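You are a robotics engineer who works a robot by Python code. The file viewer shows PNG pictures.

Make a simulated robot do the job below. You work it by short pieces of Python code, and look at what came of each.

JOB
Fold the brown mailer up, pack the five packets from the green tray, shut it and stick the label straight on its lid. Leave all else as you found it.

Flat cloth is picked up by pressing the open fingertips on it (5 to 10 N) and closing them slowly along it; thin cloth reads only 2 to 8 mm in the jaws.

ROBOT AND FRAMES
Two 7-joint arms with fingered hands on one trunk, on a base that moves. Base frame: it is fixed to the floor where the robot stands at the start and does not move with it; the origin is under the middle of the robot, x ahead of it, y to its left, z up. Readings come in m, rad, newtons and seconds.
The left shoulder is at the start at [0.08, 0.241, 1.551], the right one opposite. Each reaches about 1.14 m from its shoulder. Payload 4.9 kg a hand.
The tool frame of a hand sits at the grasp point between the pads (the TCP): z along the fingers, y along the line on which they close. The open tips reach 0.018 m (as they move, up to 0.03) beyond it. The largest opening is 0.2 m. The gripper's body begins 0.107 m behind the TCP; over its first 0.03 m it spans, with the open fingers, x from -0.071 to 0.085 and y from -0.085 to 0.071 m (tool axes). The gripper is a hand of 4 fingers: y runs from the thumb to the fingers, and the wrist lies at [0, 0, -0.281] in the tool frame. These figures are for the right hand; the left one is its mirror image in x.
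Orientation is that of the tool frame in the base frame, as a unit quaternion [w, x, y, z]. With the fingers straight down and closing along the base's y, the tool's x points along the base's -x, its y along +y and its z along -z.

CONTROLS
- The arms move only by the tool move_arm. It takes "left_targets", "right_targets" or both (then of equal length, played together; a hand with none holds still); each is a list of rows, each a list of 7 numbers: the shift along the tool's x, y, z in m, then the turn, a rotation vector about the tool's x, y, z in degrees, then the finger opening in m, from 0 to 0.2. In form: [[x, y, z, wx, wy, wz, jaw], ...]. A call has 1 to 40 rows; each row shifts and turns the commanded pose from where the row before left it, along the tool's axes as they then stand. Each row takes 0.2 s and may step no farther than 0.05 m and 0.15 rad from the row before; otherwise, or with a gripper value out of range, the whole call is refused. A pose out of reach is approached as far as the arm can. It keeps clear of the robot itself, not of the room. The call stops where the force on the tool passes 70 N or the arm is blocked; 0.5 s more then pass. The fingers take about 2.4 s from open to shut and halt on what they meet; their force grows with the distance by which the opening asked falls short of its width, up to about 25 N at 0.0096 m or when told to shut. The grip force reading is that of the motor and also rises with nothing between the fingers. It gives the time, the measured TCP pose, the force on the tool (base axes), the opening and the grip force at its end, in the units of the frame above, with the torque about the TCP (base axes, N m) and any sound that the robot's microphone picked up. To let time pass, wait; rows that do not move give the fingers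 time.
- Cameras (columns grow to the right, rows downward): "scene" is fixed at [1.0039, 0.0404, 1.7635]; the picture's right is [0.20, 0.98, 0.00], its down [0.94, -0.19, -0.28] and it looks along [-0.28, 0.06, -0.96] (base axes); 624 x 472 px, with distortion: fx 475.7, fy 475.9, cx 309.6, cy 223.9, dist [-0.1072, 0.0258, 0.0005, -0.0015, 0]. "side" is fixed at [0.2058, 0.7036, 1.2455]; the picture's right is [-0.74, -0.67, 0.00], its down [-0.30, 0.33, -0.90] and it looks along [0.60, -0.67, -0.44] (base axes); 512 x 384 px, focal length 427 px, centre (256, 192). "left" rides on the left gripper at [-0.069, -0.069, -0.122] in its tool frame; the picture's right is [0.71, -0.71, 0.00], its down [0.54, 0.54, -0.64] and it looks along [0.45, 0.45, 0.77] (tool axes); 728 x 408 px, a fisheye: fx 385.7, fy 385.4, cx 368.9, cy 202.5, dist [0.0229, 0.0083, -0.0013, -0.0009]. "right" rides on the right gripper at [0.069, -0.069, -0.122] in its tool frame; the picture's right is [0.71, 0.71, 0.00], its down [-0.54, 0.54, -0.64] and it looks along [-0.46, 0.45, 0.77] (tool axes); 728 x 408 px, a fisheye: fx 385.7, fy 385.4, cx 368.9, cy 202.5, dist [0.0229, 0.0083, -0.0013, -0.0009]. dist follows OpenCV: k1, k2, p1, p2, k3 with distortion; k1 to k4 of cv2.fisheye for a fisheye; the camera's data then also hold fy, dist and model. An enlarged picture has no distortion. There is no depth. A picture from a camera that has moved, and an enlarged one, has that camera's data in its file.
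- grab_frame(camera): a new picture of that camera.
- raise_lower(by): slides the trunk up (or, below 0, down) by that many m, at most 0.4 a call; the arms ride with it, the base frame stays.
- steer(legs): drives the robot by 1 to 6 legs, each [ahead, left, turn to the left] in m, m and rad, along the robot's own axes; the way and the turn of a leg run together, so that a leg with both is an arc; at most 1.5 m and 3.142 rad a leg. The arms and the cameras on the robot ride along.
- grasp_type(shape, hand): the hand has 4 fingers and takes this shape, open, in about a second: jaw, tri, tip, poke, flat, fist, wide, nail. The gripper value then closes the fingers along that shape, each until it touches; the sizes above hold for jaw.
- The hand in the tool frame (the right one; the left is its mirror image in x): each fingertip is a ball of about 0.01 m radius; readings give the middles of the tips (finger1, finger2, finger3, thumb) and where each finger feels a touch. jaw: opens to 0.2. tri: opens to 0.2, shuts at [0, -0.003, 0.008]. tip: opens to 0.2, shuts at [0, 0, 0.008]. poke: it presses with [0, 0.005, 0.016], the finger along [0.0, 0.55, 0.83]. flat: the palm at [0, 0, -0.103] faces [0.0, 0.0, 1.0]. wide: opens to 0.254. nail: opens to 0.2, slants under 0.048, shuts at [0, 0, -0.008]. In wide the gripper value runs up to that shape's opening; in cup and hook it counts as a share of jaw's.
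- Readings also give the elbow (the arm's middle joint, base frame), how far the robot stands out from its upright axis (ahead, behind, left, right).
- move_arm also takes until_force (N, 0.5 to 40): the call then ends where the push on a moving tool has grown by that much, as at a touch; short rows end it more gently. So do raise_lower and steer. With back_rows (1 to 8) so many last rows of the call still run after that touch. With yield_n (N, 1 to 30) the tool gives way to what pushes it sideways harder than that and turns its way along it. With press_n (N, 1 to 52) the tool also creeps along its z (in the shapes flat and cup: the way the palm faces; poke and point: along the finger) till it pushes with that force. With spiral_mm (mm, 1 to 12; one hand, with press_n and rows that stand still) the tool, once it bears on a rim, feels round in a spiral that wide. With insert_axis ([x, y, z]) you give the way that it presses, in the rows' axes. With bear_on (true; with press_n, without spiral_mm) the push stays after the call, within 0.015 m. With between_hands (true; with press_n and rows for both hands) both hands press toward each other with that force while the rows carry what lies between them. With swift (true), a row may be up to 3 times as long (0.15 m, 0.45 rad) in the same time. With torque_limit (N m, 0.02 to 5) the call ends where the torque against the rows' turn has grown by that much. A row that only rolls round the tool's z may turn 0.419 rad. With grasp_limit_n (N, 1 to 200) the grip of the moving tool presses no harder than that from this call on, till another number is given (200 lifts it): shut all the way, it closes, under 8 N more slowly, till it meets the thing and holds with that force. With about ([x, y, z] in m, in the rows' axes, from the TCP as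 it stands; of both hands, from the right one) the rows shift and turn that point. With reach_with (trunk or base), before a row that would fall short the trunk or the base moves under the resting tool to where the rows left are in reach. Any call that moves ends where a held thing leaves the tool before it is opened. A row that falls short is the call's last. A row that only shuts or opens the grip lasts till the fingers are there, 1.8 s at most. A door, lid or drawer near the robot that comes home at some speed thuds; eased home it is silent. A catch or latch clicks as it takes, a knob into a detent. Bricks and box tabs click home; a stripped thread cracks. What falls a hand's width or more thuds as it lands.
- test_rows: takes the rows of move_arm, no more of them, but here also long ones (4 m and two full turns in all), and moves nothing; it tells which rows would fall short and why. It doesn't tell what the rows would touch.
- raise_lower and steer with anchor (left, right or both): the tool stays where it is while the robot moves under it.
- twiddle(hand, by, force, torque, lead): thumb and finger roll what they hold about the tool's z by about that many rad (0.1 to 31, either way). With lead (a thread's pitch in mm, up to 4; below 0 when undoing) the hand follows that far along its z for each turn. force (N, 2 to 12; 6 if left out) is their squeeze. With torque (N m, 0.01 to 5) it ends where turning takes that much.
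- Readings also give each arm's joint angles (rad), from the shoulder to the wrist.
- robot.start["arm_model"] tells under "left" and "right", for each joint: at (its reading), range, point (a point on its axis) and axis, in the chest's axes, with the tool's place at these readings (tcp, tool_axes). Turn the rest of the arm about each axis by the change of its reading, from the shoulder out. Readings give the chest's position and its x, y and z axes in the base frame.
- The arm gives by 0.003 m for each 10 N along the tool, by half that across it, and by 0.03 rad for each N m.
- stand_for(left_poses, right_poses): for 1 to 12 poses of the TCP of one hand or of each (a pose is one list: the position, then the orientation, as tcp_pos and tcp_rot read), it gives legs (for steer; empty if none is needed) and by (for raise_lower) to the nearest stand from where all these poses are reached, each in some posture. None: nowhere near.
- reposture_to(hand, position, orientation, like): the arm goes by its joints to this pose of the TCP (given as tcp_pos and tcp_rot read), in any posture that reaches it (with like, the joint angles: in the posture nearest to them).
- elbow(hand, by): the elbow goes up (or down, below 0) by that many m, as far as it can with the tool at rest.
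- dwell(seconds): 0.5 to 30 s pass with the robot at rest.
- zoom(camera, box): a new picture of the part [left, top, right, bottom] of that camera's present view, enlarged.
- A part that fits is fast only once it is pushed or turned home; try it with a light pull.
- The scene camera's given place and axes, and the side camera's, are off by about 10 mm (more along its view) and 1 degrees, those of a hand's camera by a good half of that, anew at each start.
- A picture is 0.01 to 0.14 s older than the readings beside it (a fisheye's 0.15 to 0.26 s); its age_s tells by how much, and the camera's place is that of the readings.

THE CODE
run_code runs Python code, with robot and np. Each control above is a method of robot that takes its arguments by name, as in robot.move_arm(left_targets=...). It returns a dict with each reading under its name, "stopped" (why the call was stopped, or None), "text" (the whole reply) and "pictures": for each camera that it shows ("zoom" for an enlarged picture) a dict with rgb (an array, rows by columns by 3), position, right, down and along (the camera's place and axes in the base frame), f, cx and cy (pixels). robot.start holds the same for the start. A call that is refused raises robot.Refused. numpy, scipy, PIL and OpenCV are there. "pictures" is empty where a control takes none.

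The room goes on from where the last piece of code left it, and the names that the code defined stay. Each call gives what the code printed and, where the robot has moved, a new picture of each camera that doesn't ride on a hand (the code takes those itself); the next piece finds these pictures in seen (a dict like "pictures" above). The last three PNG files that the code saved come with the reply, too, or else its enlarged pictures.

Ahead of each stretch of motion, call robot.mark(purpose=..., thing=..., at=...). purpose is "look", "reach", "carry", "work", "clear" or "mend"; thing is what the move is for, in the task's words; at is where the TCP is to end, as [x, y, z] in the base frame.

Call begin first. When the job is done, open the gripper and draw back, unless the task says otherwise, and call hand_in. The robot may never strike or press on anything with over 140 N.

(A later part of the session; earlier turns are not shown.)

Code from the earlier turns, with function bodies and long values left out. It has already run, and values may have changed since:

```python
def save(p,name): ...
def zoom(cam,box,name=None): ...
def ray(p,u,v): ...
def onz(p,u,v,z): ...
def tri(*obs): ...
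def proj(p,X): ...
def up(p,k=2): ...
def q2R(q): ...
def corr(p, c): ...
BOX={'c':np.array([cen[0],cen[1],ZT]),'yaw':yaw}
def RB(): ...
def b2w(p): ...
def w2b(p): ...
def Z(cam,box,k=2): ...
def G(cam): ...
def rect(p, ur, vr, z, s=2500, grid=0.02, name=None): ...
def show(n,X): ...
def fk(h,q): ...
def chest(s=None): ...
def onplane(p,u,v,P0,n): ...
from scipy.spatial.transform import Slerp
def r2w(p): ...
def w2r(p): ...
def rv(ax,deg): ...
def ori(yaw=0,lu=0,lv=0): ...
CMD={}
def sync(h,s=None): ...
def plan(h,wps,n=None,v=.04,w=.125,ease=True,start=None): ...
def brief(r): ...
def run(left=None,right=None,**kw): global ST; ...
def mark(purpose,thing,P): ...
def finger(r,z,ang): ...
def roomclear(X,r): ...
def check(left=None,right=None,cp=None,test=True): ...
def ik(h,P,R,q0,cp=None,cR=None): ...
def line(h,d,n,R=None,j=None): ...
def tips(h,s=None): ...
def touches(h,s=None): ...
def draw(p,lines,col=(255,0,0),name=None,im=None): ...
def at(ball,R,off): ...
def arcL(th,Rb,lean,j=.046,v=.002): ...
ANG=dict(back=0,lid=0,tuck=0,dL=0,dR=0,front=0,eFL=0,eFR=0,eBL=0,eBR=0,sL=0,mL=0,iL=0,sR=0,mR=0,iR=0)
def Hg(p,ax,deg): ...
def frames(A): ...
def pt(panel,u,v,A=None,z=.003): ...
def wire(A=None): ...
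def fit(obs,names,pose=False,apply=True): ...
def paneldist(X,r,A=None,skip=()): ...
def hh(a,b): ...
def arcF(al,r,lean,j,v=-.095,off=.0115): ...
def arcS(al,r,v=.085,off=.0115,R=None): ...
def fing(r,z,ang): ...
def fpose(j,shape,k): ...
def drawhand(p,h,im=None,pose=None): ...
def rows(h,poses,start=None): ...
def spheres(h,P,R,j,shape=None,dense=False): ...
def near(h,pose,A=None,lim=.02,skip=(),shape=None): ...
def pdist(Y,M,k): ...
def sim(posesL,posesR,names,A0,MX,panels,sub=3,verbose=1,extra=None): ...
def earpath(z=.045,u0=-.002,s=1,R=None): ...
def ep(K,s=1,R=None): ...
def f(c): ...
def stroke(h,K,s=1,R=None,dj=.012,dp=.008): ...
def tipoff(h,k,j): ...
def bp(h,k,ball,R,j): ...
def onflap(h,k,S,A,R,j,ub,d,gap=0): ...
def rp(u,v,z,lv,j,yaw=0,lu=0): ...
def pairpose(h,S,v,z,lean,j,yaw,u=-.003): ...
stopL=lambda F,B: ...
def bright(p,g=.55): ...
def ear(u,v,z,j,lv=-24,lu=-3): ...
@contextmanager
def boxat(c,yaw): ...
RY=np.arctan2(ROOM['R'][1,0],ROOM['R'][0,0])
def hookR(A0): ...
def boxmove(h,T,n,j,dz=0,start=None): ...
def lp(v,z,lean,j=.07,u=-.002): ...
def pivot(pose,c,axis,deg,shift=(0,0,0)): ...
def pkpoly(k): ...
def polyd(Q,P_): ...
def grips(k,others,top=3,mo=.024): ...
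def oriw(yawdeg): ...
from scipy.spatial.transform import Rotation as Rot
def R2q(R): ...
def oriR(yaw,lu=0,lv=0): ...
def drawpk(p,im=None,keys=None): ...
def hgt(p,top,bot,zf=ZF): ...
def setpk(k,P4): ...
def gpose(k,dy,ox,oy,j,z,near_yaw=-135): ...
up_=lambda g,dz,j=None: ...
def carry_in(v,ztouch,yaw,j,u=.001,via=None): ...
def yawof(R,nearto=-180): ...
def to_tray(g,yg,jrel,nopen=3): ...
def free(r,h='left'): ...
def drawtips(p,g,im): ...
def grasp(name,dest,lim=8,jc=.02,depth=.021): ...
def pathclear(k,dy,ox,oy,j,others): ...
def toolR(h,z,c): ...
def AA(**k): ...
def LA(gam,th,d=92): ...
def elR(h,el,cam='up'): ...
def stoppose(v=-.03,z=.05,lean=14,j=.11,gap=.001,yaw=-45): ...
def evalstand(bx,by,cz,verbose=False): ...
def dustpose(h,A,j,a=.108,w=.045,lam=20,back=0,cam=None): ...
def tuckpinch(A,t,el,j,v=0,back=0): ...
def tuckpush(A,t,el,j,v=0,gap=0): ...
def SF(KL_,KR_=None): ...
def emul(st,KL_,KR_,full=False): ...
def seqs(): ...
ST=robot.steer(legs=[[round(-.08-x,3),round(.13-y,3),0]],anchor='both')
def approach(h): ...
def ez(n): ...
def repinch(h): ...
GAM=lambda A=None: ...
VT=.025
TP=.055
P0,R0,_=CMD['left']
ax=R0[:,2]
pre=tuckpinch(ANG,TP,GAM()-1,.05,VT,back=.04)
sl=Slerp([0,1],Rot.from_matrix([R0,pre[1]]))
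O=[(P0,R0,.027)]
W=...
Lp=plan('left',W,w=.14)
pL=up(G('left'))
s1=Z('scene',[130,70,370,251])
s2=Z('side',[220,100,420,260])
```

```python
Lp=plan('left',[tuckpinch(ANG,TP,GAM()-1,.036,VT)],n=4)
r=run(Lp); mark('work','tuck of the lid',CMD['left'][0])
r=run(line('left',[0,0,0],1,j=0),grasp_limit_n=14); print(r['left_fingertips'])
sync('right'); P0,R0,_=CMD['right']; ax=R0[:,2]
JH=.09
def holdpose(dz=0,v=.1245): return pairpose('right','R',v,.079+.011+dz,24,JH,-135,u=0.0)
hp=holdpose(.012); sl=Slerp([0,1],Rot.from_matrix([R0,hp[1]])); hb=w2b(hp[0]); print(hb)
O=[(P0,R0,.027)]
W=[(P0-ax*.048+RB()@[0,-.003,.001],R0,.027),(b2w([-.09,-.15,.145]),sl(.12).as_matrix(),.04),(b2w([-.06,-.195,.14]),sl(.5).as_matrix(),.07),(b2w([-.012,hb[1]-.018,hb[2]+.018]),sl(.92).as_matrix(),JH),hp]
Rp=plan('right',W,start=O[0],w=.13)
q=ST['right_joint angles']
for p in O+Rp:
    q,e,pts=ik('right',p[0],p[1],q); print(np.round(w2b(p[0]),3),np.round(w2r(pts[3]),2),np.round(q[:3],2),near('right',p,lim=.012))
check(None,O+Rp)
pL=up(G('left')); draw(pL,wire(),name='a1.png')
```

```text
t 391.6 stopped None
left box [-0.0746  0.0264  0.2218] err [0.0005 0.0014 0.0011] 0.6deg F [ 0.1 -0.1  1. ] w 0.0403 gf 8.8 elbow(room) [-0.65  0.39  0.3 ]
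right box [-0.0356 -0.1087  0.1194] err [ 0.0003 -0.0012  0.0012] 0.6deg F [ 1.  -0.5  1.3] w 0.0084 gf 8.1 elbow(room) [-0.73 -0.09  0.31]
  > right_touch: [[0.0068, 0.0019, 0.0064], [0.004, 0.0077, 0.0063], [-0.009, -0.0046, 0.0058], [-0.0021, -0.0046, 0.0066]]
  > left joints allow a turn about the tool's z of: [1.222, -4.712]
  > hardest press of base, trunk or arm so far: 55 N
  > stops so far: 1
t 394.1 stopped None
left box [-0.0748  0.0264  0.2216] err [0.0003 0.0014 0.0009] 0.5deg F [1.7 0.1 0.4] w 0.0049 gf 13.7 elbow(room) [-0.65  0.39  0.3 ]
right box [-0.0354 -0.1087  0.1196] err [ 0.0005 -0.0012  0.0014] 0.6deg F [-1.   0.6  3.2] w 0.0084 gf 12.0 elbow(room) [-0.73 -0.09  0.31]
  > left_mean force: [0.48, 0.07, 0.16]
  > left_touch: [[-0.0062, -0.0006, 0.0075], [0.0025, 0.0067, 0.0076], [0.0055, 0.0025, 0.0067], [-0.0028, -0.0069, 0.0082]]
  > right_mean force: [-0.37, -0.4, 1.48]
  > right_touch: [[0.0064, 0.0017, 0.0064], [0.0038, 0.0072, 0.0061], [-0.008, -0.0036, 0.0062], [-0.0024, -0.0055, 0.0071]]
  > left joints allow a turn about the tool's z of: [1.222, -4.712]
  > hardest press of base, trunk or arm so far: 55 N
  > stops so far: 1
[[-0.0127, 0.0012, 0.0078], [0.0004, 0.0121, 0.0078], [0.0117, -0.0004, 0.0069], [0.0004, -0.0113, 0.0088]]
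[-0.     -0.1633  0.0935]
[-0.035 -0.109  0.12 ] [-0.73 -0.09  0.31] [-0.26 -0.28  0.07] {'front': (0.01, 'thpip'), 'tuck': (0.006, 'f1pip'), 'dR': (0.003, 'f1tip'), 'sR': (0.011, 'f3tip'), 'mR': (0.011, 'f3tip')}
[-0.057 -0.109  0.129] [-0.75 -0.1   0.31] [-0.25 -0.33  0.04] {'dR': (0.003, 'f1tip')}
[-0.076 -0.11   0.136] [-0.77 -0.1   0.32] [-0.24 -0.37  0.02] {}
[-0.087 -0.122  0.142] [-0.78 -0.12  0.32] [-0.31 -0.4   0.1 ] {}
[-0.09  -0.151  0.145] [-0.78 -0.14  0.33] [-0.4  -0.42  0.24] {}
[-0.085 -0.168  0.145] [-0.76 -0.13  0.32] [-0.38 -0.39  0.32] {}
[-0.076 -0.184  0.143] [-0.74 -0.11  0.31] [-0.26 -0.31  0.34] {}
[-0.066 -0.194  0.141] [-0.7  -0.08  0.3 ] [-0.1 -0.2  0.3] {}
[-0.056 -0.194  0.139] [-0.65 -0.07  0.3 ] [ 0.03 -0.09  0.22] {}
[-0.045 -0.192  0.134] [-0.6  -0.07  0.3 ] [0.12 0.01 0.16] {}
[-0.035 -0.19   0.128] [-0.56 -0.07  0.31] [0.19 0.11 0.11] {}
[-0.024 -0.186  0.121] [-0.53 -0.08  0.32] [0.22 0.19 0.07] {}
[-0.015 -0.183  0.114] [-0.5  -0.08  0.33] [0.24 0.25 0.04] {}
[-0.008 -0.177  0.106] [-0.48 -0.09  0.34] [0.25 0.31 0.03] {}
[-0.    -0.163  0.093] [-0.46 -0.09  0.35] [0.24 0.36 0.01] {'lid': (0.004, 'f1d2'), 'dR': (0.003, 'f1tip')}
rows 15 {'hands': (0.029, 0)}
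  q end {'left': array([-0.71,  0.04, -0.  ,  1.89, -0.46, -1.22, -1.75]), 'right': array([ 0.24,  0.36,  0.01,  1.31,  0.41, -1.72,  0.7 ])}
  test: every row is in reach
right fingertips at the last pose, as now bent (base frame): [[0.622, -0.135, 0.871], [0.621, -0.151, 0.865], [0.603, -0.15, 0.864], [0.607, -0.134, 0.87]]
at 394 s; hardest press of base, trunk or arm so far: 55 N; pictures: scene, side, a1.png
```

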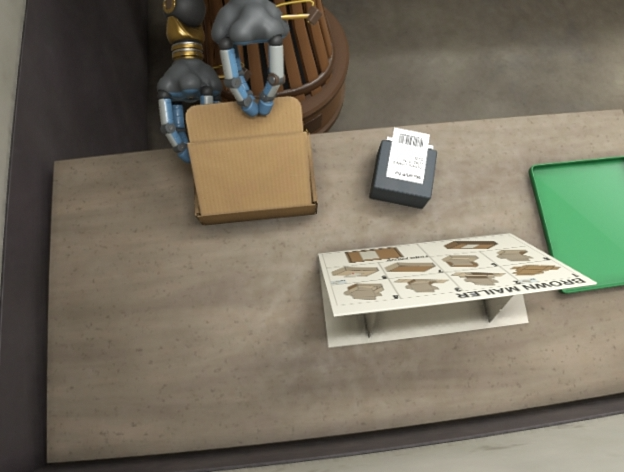

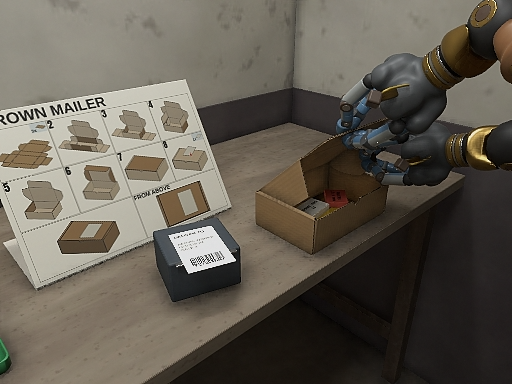

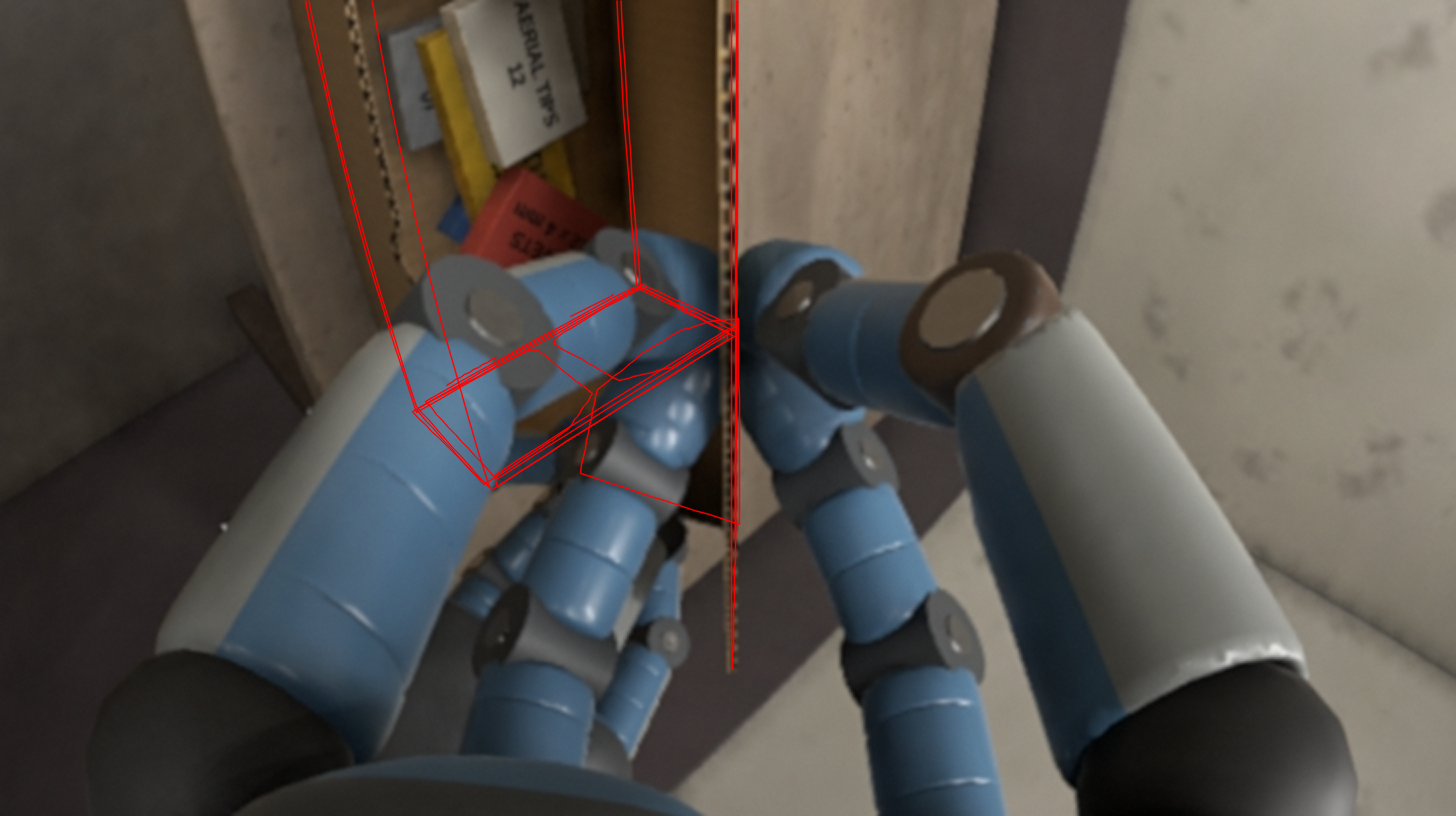

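```python
hp=holdpose(.010,.126); hb=w2b(hp[0]); W[-1]=hp
Rp=plan('right',W,start=O[0],w=.13)
mark('clear','dust flaps of the mailer',P0)
r=run(None,O)
if free(r,'right') or r['right_grip_width']>.022:
    mark('reach','right wall of the mailer',holdpose(0,.126)[0])
    r=run(None,Rp[:7])
    if w2r(r['right_elbow'])[1]>-.2 and not r['stopped']: r=run(None,Rp[7:])
pR=up(G('right')); draw(pR,wire(),name='a1.png')
s1=Z('scene',[130,70,370,251]); draw(s1,wire(),name='a2.png')
s2=Z('side',[220,100,420,260]); draw(s2,wire(),name='a3.png')
```

```text
t 396.3 stopped None
left box [-0.0748  0.0262  0.2221] err [0.0002 0.0012 0.0014] 0.7deg F [ 1.1  0.8 -0.8] w 0.0044 gf 13.9 elbow(room) [-0.65  0.39  0.3 ]
right box [-0.037  -0.1075  0.1178] err [-0.0014  0.0013 -0.0018] 0.1deg F [-1.2 -0.4 -0.3] w 0.0265 gf 0.0 elbow(room) [-0.73 -0.09  0.31]
  > left_mean force: [1.4, 0.26, -0.03]
  > left_touch: [[-0.006, -0.0016, 0.0086], [0.0005, 0.0063, 0.0083], [0.0067, 0.0017, 0.0071], [-0.0029, -0.0076, 0.0083]]
  > right_mean force: [-0.22, -0.25, 0.73]
  > right joints allow a turn about the tool's z of: [1.571, -5.585]
  > hardest press of base, trunk or arm so far: 55 N
  > stops so far: 1
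t 398.2 stopped None
left box [-0.0749  0.026   0.223 ] err [0.0001 0.001  0.0023] 0.7deg F [ 1.3 -0.5  1.4] w 0.0044 gf 14.0 elbow(room) [-0.66  0.39  0.31]
right box [-0.0647 -0.193   0.1411] err [ 0.001   0.0007 -0.0002] 0.3deg F [ 0.2  0.6 -0.4] w 0.0664 gf 0.1 elbow(room) [-0.7  -0.16  0.32]
  > left_touch: [[-0.0058, -0.0005, 0.008], [0.0021, 0.006, 0.008], [0.0069, 0.0024, 0.0084], [-0.003, -0.0075, 0.0081]]
  > right joints allow a turn about the tool's z of: [2.269, -5.236]
  > hardest press of base, trunk or arm so far: 55 N
  > stops so far: 1
t 400.3 stopped None
left box [-0.0749  0.0261  0.2232] err [0.0001 0.0011 0.0025] 0.6deg F [ 0.2 -1.1  2. ] w 0.0038 gf 14.0 elbow(room) [-0.66  0.4   0.3 ]
right box [-0.0006 -0.1643  0.0911] err [-0.0005  0.0005 -0.0004] 0.2deg F [ 0.4 -0.3 -0.1] w 0.0887 gf 0.1 elbow(room) [-0.43  0.02  0.37]
  > left_touch: [[-0.0058, -0.0011, 0.0081], [0.0014, 0.0067, 0.0083], [0.0069, 0.0015, 0.0076], [-0.0022, -0.0071, 0.008]]
  > right joints allow a turn about the tool's z of: [1.222, -3.665]
  > hardest press of base, trunk or arm so far: 55 N
  > stops so far: 1
at 400 s; hardest press of base, trunk or arm so far: 55 N; pictures: scene, side, a1.png, a2.png, a3.png
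```

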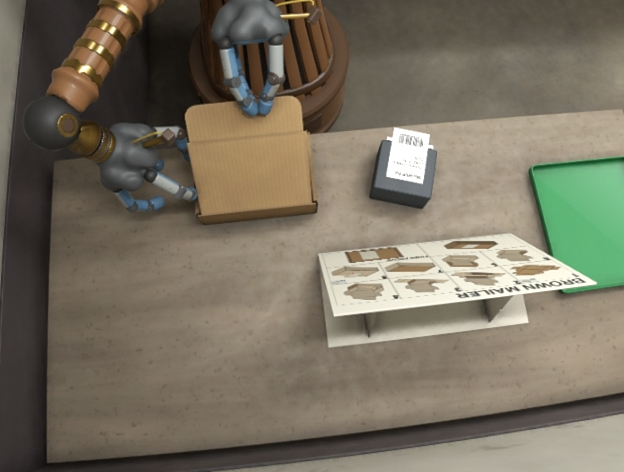

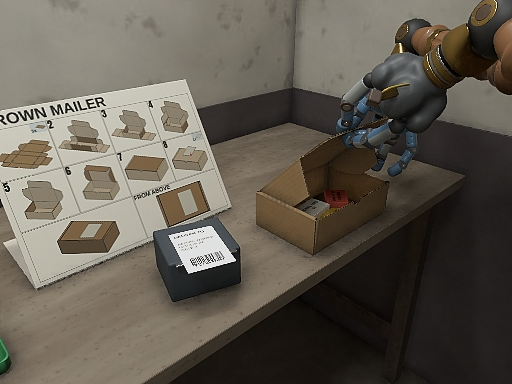

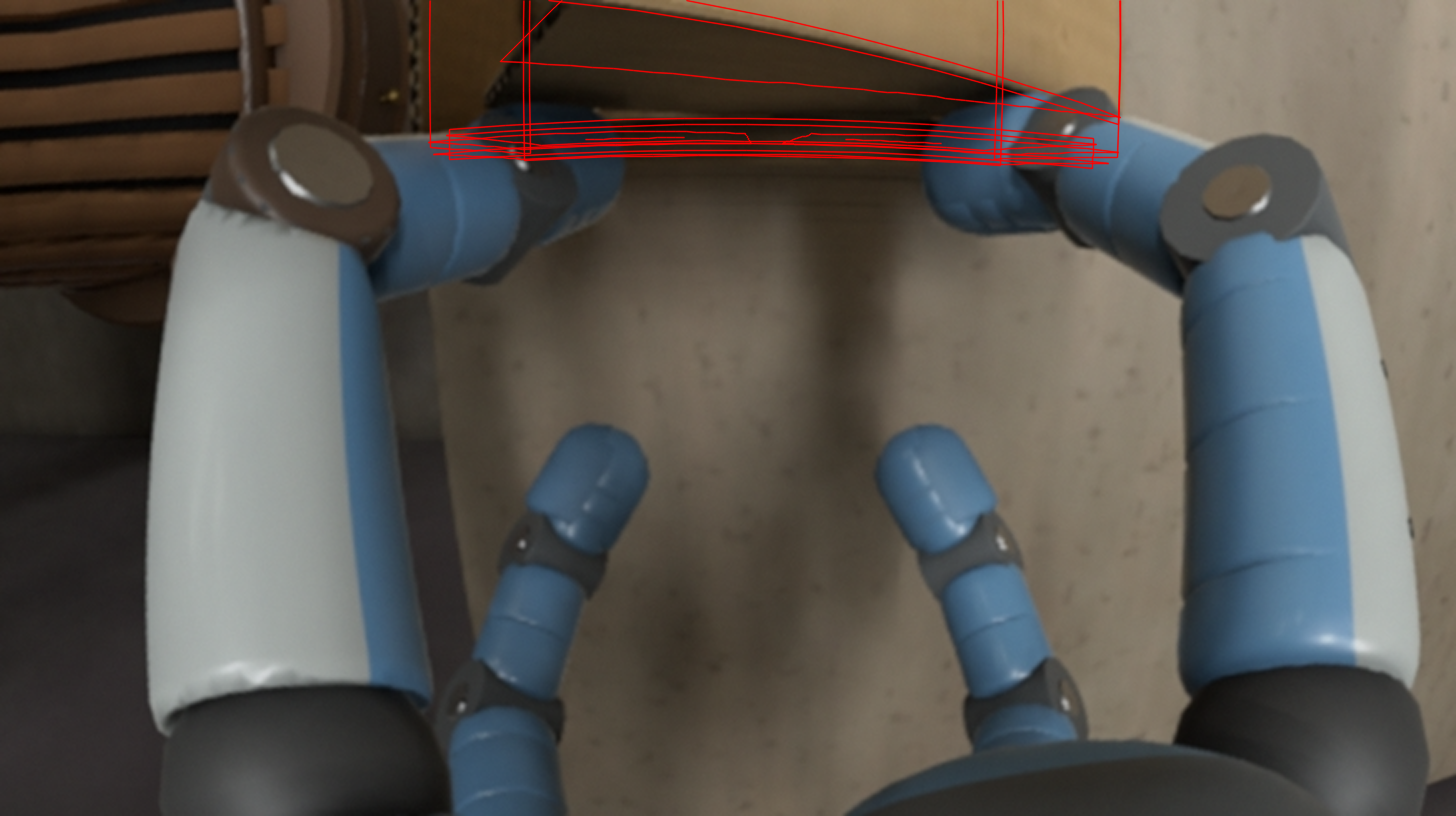

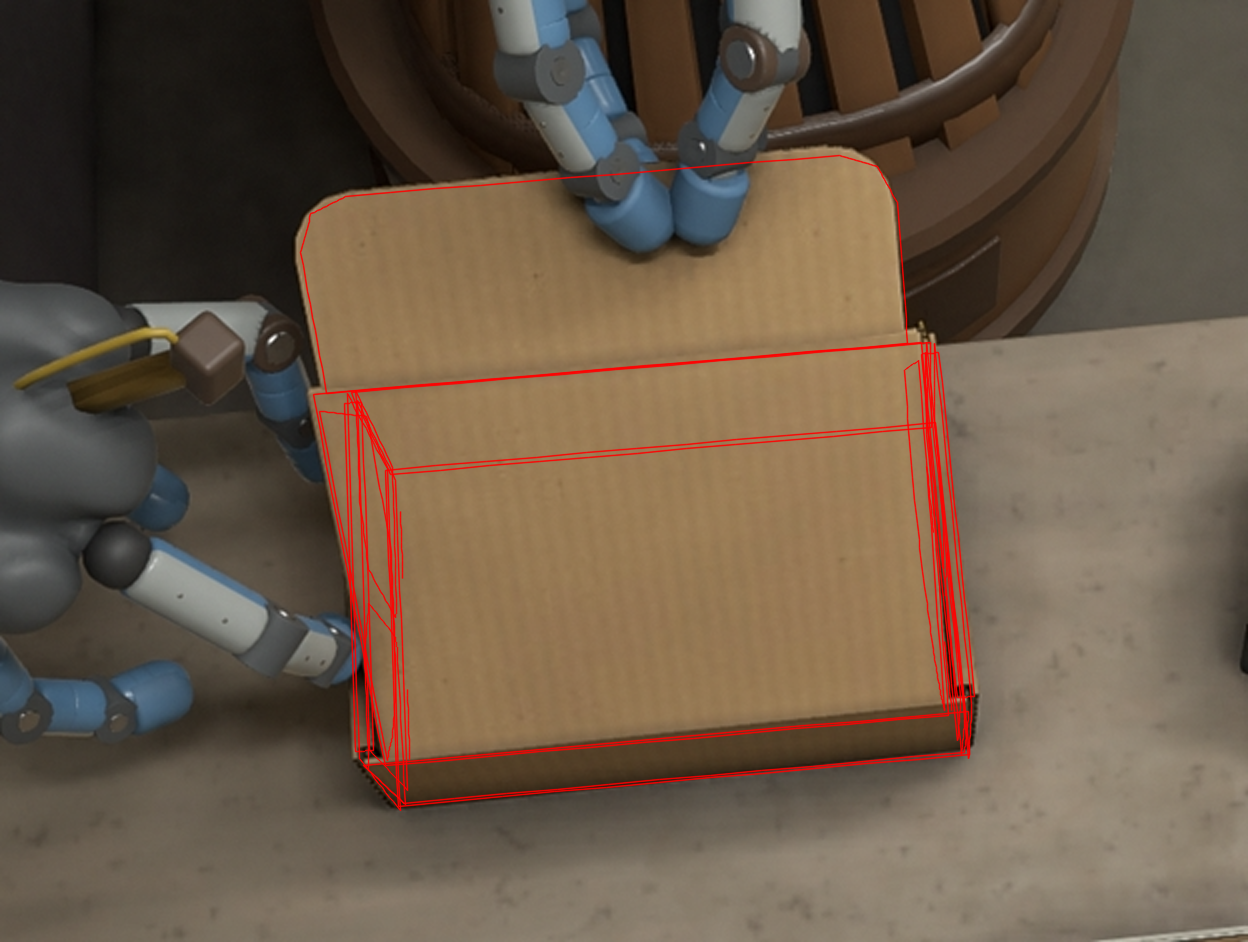

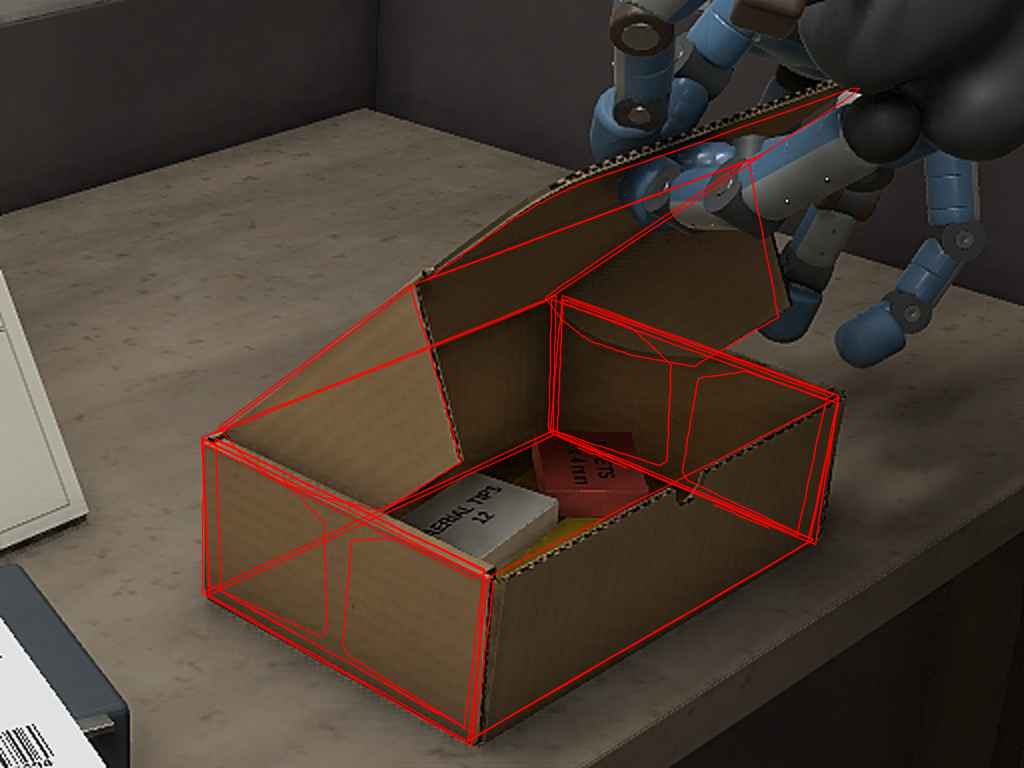

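```python
obs=[(s1,'lid',.301,-.11,310,389),(s1,'lid',.301,.11,918,331),(s1,'base',.078,-.122,395,806),(s1,'base',.078,.122,973,747),(s1,'lid',.151,-.11,381,762),(s1,'lid',.151,.11,948,704),(s1,'tuck',.37,0,590,168),
(s2,'lid',.301,.11,422,281),(s2,'dL',.271,.176,463,462),(s2,'base',-.0775,.1225,478,745),(s2,'base',.0775,.1225,208,599),(s2,'front',-.151,-.118,841,393),(s2,'front',-.151,.118,497,578)]
ANG.update(dL=88.5,dR=88.5)
fit(obs[:6]+obs[7:],['back','lid','front'],pose=True)
print(w2r(BOX['c']),np.degrees(BOX['yaw']-RY), 'gamma',GAM())
sync('left'); Pc=CMD['left'][0]+CMD['left'][1][:,2]*.008; M=frames(ANG)['lid']; loc=np.linalg.inv(M)@np.r_[w2b(Pc),1]; print('pinch in lid frame',loc, 't',loc[0]-.301)
sync('right'); print('right tips',np.round([w2b(CMD['right'][0]+CMD['right'][1]@np.array(t)) for t in ST['right_fingertips']],4))
```

```text
{'back': np.float64(85.3), 'lid': np.float64(50.7), 'front': np.float64(88.8)} pose [-3.7 -0.4  0.6] res [-2.  2. -1.  2. -2. -1.  0. -0.  4. -2. -1.  0.  4. -2. -0.  2.  1.  4. -3. -2. -1.  3. -1.  0.]
[-0.0457  0.128   0.    ] -0.06614677262763914 gamma 43.909334319730775
pinch in lid frame [0.3552 0.0275 0.0016 1.    ] t 0.05423576062846286
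right tips [[ 0.0396 -0.1263  0.0993]
 [ 0.0393 -0.1955  0.0689]
 [-0.0373 -0.1949  0.0681]
 [-0.0364 -0.125   0.0992]]
at 400 s; hardest press of base, trunk or arm so far: 55 N; pictures: none, as the robot has not moved
```

```python
mark('work','right wall of the mailer',CMD['right'][0]-[0,0,.013])
r=run(None,line('right',[0,.0005,-.0145],4))
print('right tips',np.round([w2b(np.array(r['right_tcp_pos'])+q2R(r['right_tcp_rot'])@np.array(t)) for t in r['right_fingertips']],4))
pR=up(G('right')); draw(pR,wire(),name='a1.png')
s1=Z('scene',[130,70,370,251]); draw(s1,wire(),name='a2.png')
```

```text
t 401.6 stopped None
left box [-0.0711  0.0276  0.2231] err [-0.0001  0.     -0.0001] 0.0deg F [-0.1 -0.1  0.9] w 0.0041 gf 14.5 elbow(room) [-0.66  0.4   0.3 ]
right box [ 0.0004 -0.1656  0.0785] err [-0.0012 -0.0024  0.0019] 0.3deg F [-1.6 -1.7  4.7] w 0.0896 gf 0.2 elbow(room) [-0.43  0.02  0.37]
  > left_touch: [[-0.0066, -0.0011, 0.0082], [0.0022, 0.0057, 0.008], [0.0074, 0.0023, 0.0081], [-0.0027, -0.0071, 0.009]]
  > right_touch: [[0.0521, -0.006, 0.0192], -, -, [-0.0014, -0.0585, 0.0189]]
  > right joints allow a turn about the tool's z of: [1.396, -3.665]
  > hardest press of base, trunk or arm so far: 55 N
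  > stops so far: 1
right tips [[ 0.0387 -0.1283  0.0868]
 [ 0.0383 -0.1973  0.056 ]
 [-0.0383 -0.1968  0.0555]
 [-0.0373 -0.1271  0.0869]]
at 402 s; hardest press of base, trunk or arm so far: 55 N; pictures: scene, side, a1.png, a2.png
```

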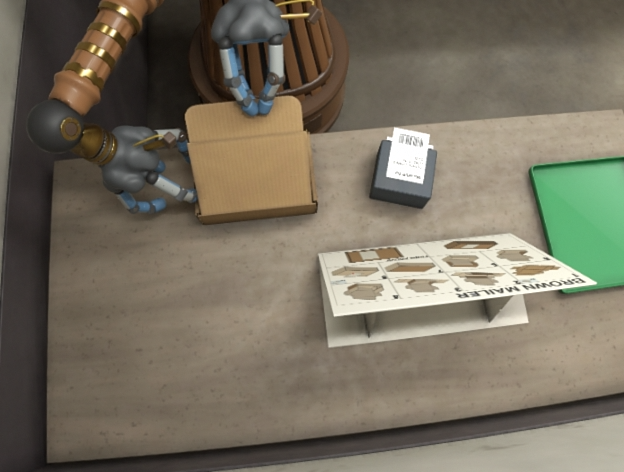

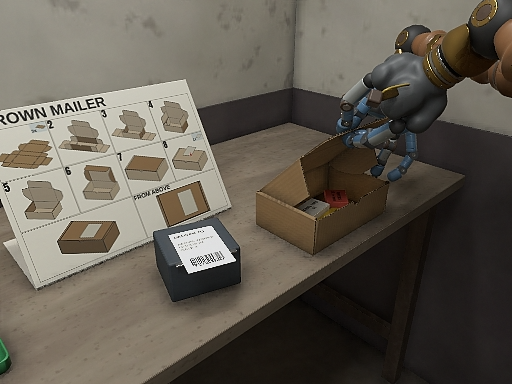

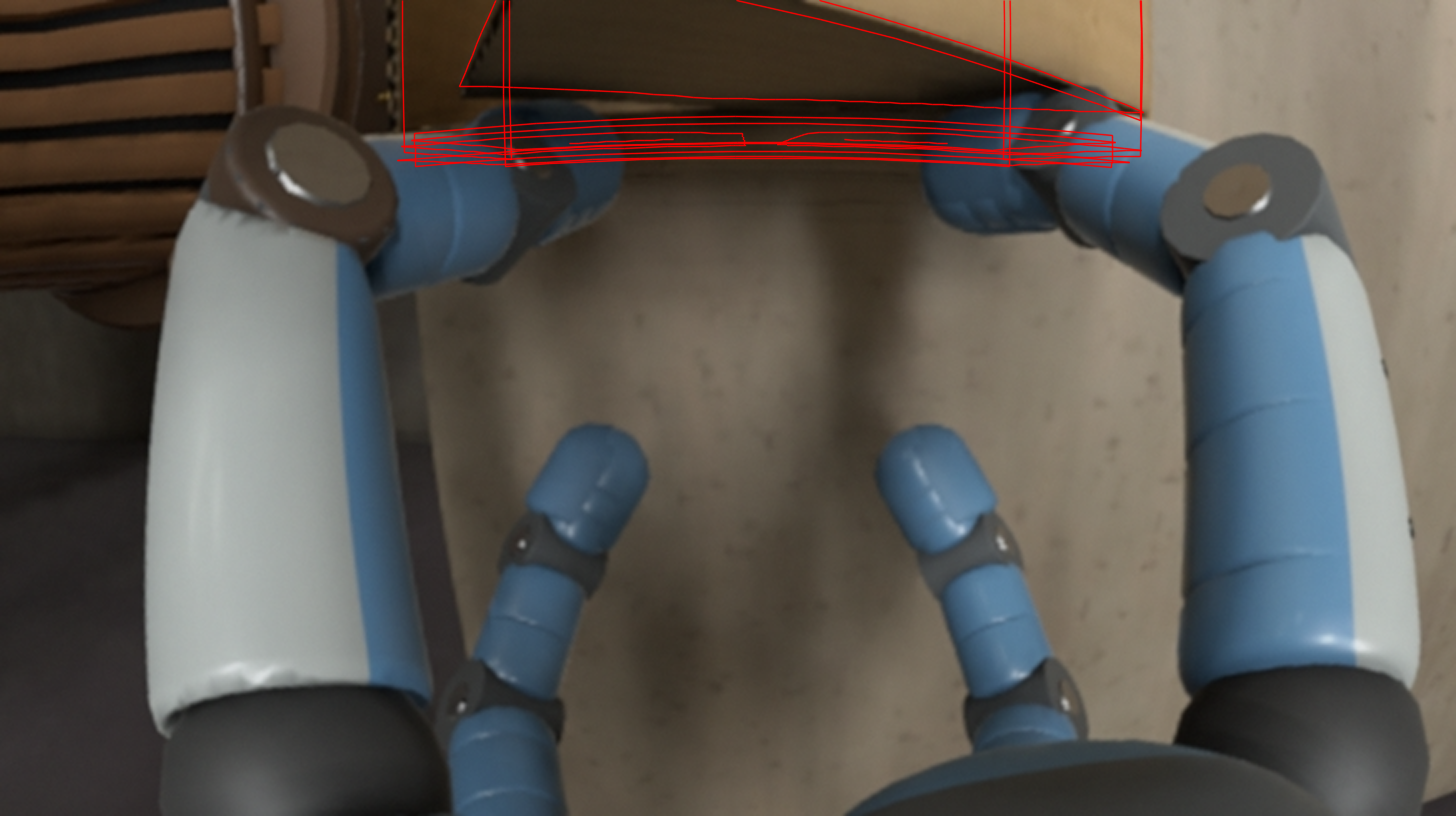

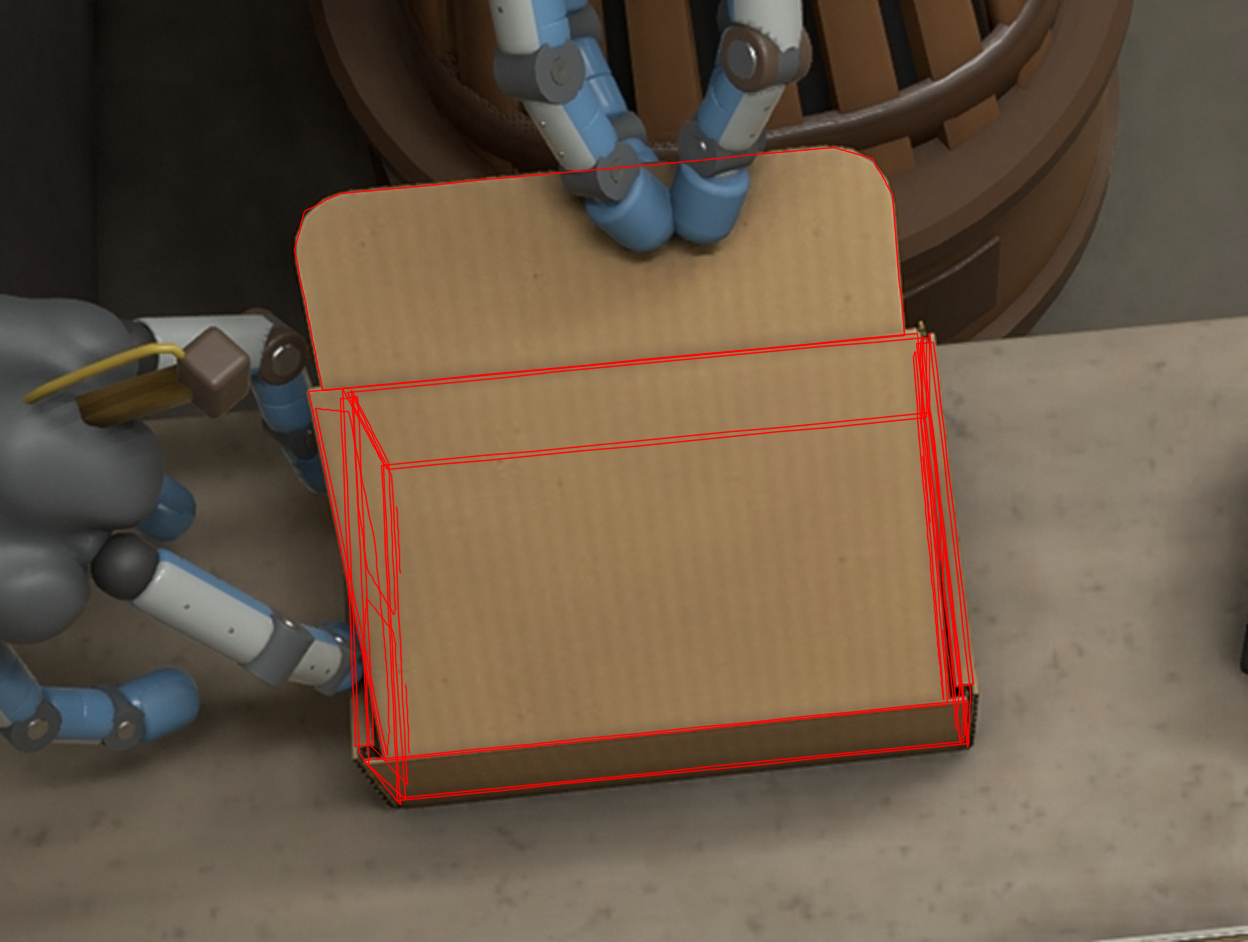

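```python
r=run(None,line('right',[0,.001,-.003],1))
TP=.0542; VT=.0275
def LA(gam,th,d=88.5): return AA(lid=180-gam-ANG['back'],tuck=th,dL=d,dR=d)
g0=GAM(); e0=np.degrees(np.arcsin(-CMD['left'][1][2,2])); print(g0,e0)
gs=[g0+(3-g0)*t for t in ez(8)]
Lp=[tuckpinch(LA(g,0),TP,g+(e0-g0),0,VT) for g in gs]
print(near('left',(Lp[-1][0],Lp[-1][1],.006),LA(3,0),lim=.03,skip=('tuck',)),near('right',tuple(CMD['right']),LA(3,0),lim=.006))
check(Lp,None)
```

```text
t 402.3 stopped None
left box [-0.0711  0.0276  0.2231] err [-0.0001  0.     -0.0001] 0.0deg F [0.4 0.4 0.3] w 0.0041 gf 14.3 elbow(room) [-0.66  0.4   0.3 ]
right box [ 0.0012 -0.1639  0.0782] err [-0.0003 -0.0018  0.0046] 0.7deg F [-0.1 -3.8 11.9] w 0.0889 gf 0.1 elbow(room) [-0.43  0.02  0.37]
  > left_touch: [[-0.0059, -0.0012, 0.0083], [0.0022, 0.006, 0.008], [0.0073, 0.0019, 0.0083], [-0.003, -0.0071, 0.0079]]
  > right_touch: [[0.0526, -0.0059, 0.0191], -, -, [-0.0009, -0.0572, 0.0192]]
  > right joints allow a turn about the tool's z of: [1.396, -3.665]
  > hardest press of base, trunk or arm so far: 55 N
  > stops so far: 1
43.909334319730775 42.1472533522528
{} {'lid': (0.0, 'thtip'), 'dR': (0.0, 'thtip'), 'eBR': (-0.003, 'f1tip'), 'eFR': (-0.002, 'thtip'), 'sR': (-0.007, 'thtip'), 'mR': (-0.007, 'thtip'), 'iR': (-0.002, 'thtip')}
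rows 8 {'hands': (0.087, 0)}
  q end {'left': array([-0.93, -0.09,  0.  ,  1.24, -1.91, -0.89, -0.25]), 'right': array([ 0.23,  0.36,  0.02,  1.27,  0.41, -1.68,  0.68])}
  test: every row is in reach
left fingertips at the last pose, as now bent (base frame): [[0.511, 0.065, 0.857], [0.509, 0.05, 0.858], [0.51, 0.05, 0.875], [0.511, 0.066, 0.874]]
at 402 s; hardest press of base, trunk or arm so far: 55 N; pictures: scene, side
```

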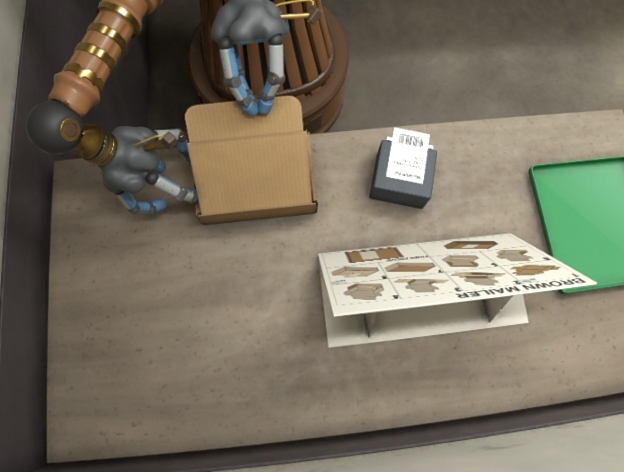

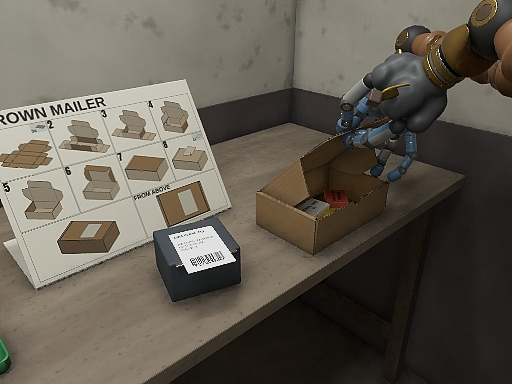

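```python
from scipy.interpolate import PchipInterpolator as PI
def Eof(A): return (frames(A)['tuck']@[.37,0,0,1])[:3]
S1=[tuckpinch(LA(g,0),TP,g+(e0-g0),0,VT) for g in gs]
kb=PI([0,.2,.5,.8,1],[[3,0,1],[16,13,-7],[32,40,-16],[42,66,-23],[45,80,-24]])
B2=[kb(t) for t in ez(11)]
S2=[tuckpinch(LA(g,th),TP,el,0,VT) for g,th,el in B2]
def push(g,th,el,j,gap=0):
    phi=np.radians(el-(g-th)); return tuckpush(LA(g,th),TP-.0113*phi,el,j,VT,gap)
B3=[(45,82,-22,.016),(44.5,84,-18,.03),(44,87,-13,.042),(43,90,-8,.05),(41.5,94,-3,.05),(39.5,98,2,.05),(37.5,101,7,.05),(35.5,103,11,.05),(34,104,14,.05)]
S3=[push(*b) for b in B3]
B4=[(31,104.5,18,.05),(28,104.5,22,.05),(25,104,26,.05),(22,102.5,29,.05),(19.5,100.5,31,.05)]
S4=[push(*b) for b in B4]
for b,p in list(zip(B2,S2))+list(zip(B3,S3))+list(zip(B4,S4)):
    A=LA(b[0],b[1]); print(np.round(b,3),np.round(w2b(p[0])[[0,2]],4),'E',np.round(Eof(A)[[0,2]],4),near('left',(p[0],p[1],max(p[2],.006)),A,lim=.012))
print('front top inner',(frames(ANG)['front']@[-.151,0,.003,1])[:3])
check(S1+S2+S3+S4,None)
```

```text
[ 7.744  4.063 -1.979] [-0.1286  0.0997] E [-0.1353  0.1024] {'tuck': (-0.003, 'f3tip')}
[12.689  9.079 -5.023] [-0.1263  0.1119] E [-0.133  0.115] {'tuck': (-0.003, 'f3tip')}
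[17.968 15.603 -8.134] [-0.1227  0.1236] E [-0.1295  0.1269] {'tuck': (-0.003, 'f3tip')}
[ 23.762  24.447 -11.32 ] [-0.1172  0.1345] E [-0.1242  0.1374] {'tuck': (-0.003, 'f3tip')}
[ 29.486  34.831 -14.48 ] [-0.1102  0.143 ] E [-0.1173  0.1452] {'tuck': (-0.003, 'f3tip')}
[ 34.29   45.057 -17.565] [-0.1027  0.1482] E [-0.1099  0.1493] {'tuck': (-0.003, 'f3tip')}
[ 38.342  54.88  -20.614] [-0.095   0.1511] E [-0.1021  0.1511] {'tuck': (-0.003, 'f3tip')}
[ 41.26   63.373 -22.638] [-0.0883  0.1517] E [-0.0952  0.1506] {'tuck': (-0.003, 'f3tip')}
[ 43.044  70.077 -23.409] [-0.0832  0.1508] E [-0.0897  0.1486] {'tuck': (-0.003, 'f3tip')}
[ 44.257  75.448 -23.846] [-0.079   0.1496] E [-0.0852  0.1465] {'tuck': (-0.003, 'f3tip')}
[ 45.  80. -24.] [-0.0757  0.148 ] E [-0.0814  0.144 ] {'tuck': (-0.003, 'f3tip')}
[ 45.     82.    -22.      0.016] [-0.075   0.1465] E [-0.08   0.142] {'tuck': (-0.0, 'f2tip')}
[ 44.5   84.   -18.     0.03] [-0.0734  0.1398] E [-0.0791  0.1387] {'front': (0.011, 'f1pip'), 'tuck': (-0.0, 'f3tip')}
[ 44.     87.    -13.      0.042] [-0.0724  0.1334] E [-0.0773  0.1345] {'front': (0.008, 'f1mid'), 'tuck': (-0.0, 'f3tip')}
[43.   90.   -8.    0.05] [-0.0728  0.1273] E [-0.0758  0.1291] {'front': (0.005, 'f1dip'), 'tuck': (-0.0, 'f3tip')}
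[41.5  94.   -3.    0.05] [-0.0738  0.1227] E [-0.0735  0.1218] {'front': (0.004, 'f2dip'), 'tuck': (-0.0, 'f3tip')}
[39.5  98.    2.    0.05] [-0.0751  0.1176] E [-0.071   0.1136] {'front': (0.001, 'f1d1'), 'tuck': (-0.0, 'f3tip')}
[ 37.5  101.     7.     0.05] [-0.0769  0.1134] E [-0.0691  0.1065] {'front': (-0.002, 'f1d2'), 'tuck': (-0.0, 'thtip')}
[ 35.5  103.    11.     0.05] [-0.0788  0.1095] E [-0.0678  0.1002] {'front': (-0.005, 'f2tip'), 'tuck': (-0.0, 'thtip')}
[ 34.   104.    14.     0.05] [-0.0805  0.1069] E [-0.0673  0.0958] {'front': (-0.008, 'f2tip'), 'tuck': (-0.0, 'thtip')}
[ 31.   104.5   18.     0.05] [-0.0838  0.1013] E [-0.0675  0.0878] {'front': (-0.006, 'f1tip'), 'tuck': (-0.0, 'f3tip')}
[ 28.   104.5   22.     0.05] [-0.0871  0.0958] E [-0.0679  0.0799] {'front': (-0.001, 'f1tip'), 'tuck': (-0.0, 'f3tip')}
[ 25.   104.    26.     0.05] [-0.0904  0.0904] E [-0.0685  0.0722] {'front': (0.004, 'f1tip'), 'tuck': (-0.0, 'thtip')}
[ 22.   102.5   29.     0.05] [-0.0935  0.0845] E [-0.0699  0.0646] {'front': (0.009, 'f2tip'), 'tuck': (-0.0, 'thtip')}
[ 19.5  100.5   31.     0.05] [-0.0961  0.0794] E [-0.0716  0.0584] {'front': (0.008, 'thtip'), 'tuck': (-0.0, 'f3tip')}
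front top inner [-0.0761  0.      0.0765]
rows 33 {'hands': (0.087, 0)}
  q end {'left': array([-0.8 , -0.08,  0.  ,  1.56, -0.88, -0.79, -1.25]), 'right': array([ 0.25,  0.36,  0.  ,  1.27,  0.41, -1.68,  0.69])}
  test: every row is in reach
left fingertips at the last pose, as now bent (base frame): [[0.539, 0.062, 0.847], [0.538, 0.047, 0.847], [0.547, 0.046, 0.862], [0.548, 0.063, 0.861]]
at 402 s; hardest press of base, trunk or arm so far: 55 N; pictures: scene, side
```

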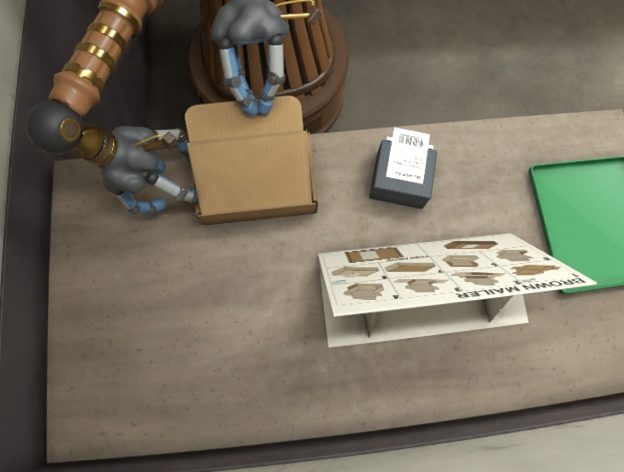

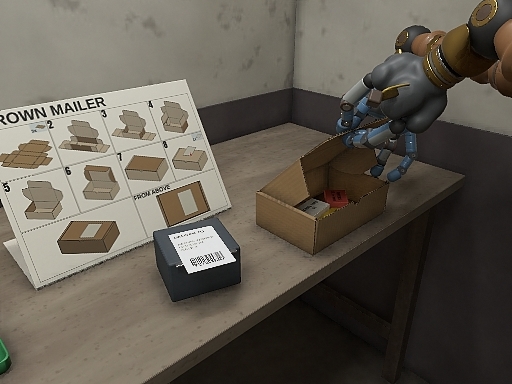

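```python
mark('work','lid of the mailer',S1[-1][0])
r=run(S1)
if not r['stopped']: ANG.update(LA(3,0))
pL=up(G('left')); draw(pL,wire(),name='a1.png')
s1=Z('scene',[130,70,370,251]); draw(s1,wire(),name='a2.png')
s2=Z('side',[220,100,420,260]); save(s2,'a3.png')
```

```text
t 404.4 stopped None
left box [-0.1293  0.0283  0.0859] err [ 0.0006  0.0008 -0.0012] 0.3deg F [ 0.3 -1.6  1.5] w 0.0037 gf 13.5 elbow(room) [-0.71  0.42  0.3 ]
right box [ 0.0013 -0.1632  0.0783] err [-0.0002 -0.0011  0.0047] 0.8deg F [-1.4 -4.3  9.4] w 0.0899 gf 0.2 elbow(room) [-0.43  0.02  0.37]
  > left_touch: [[-0.0064, -0.0012, 0.0075], [0.0011, 0.0061, 0.0075], [0.0055, 0.001, 0.0074], [-0.0032, -0.0076, 0.0081]]
  > right_touch: [[0.0523, -0.0055, 0.0196], -, -, [0.0004, -0.058, 0.0185]]
  > left joints allow a turn about the tool's z of: [2.793, -3.142]
  > hardest press of base, trunk or arm so far: 55 N
  > stops so far: 1
at 404 s; hardest press of base, trunk or arm so far: 55 N; pictures: scene, side, a1.png, a2.png, a3.png
```

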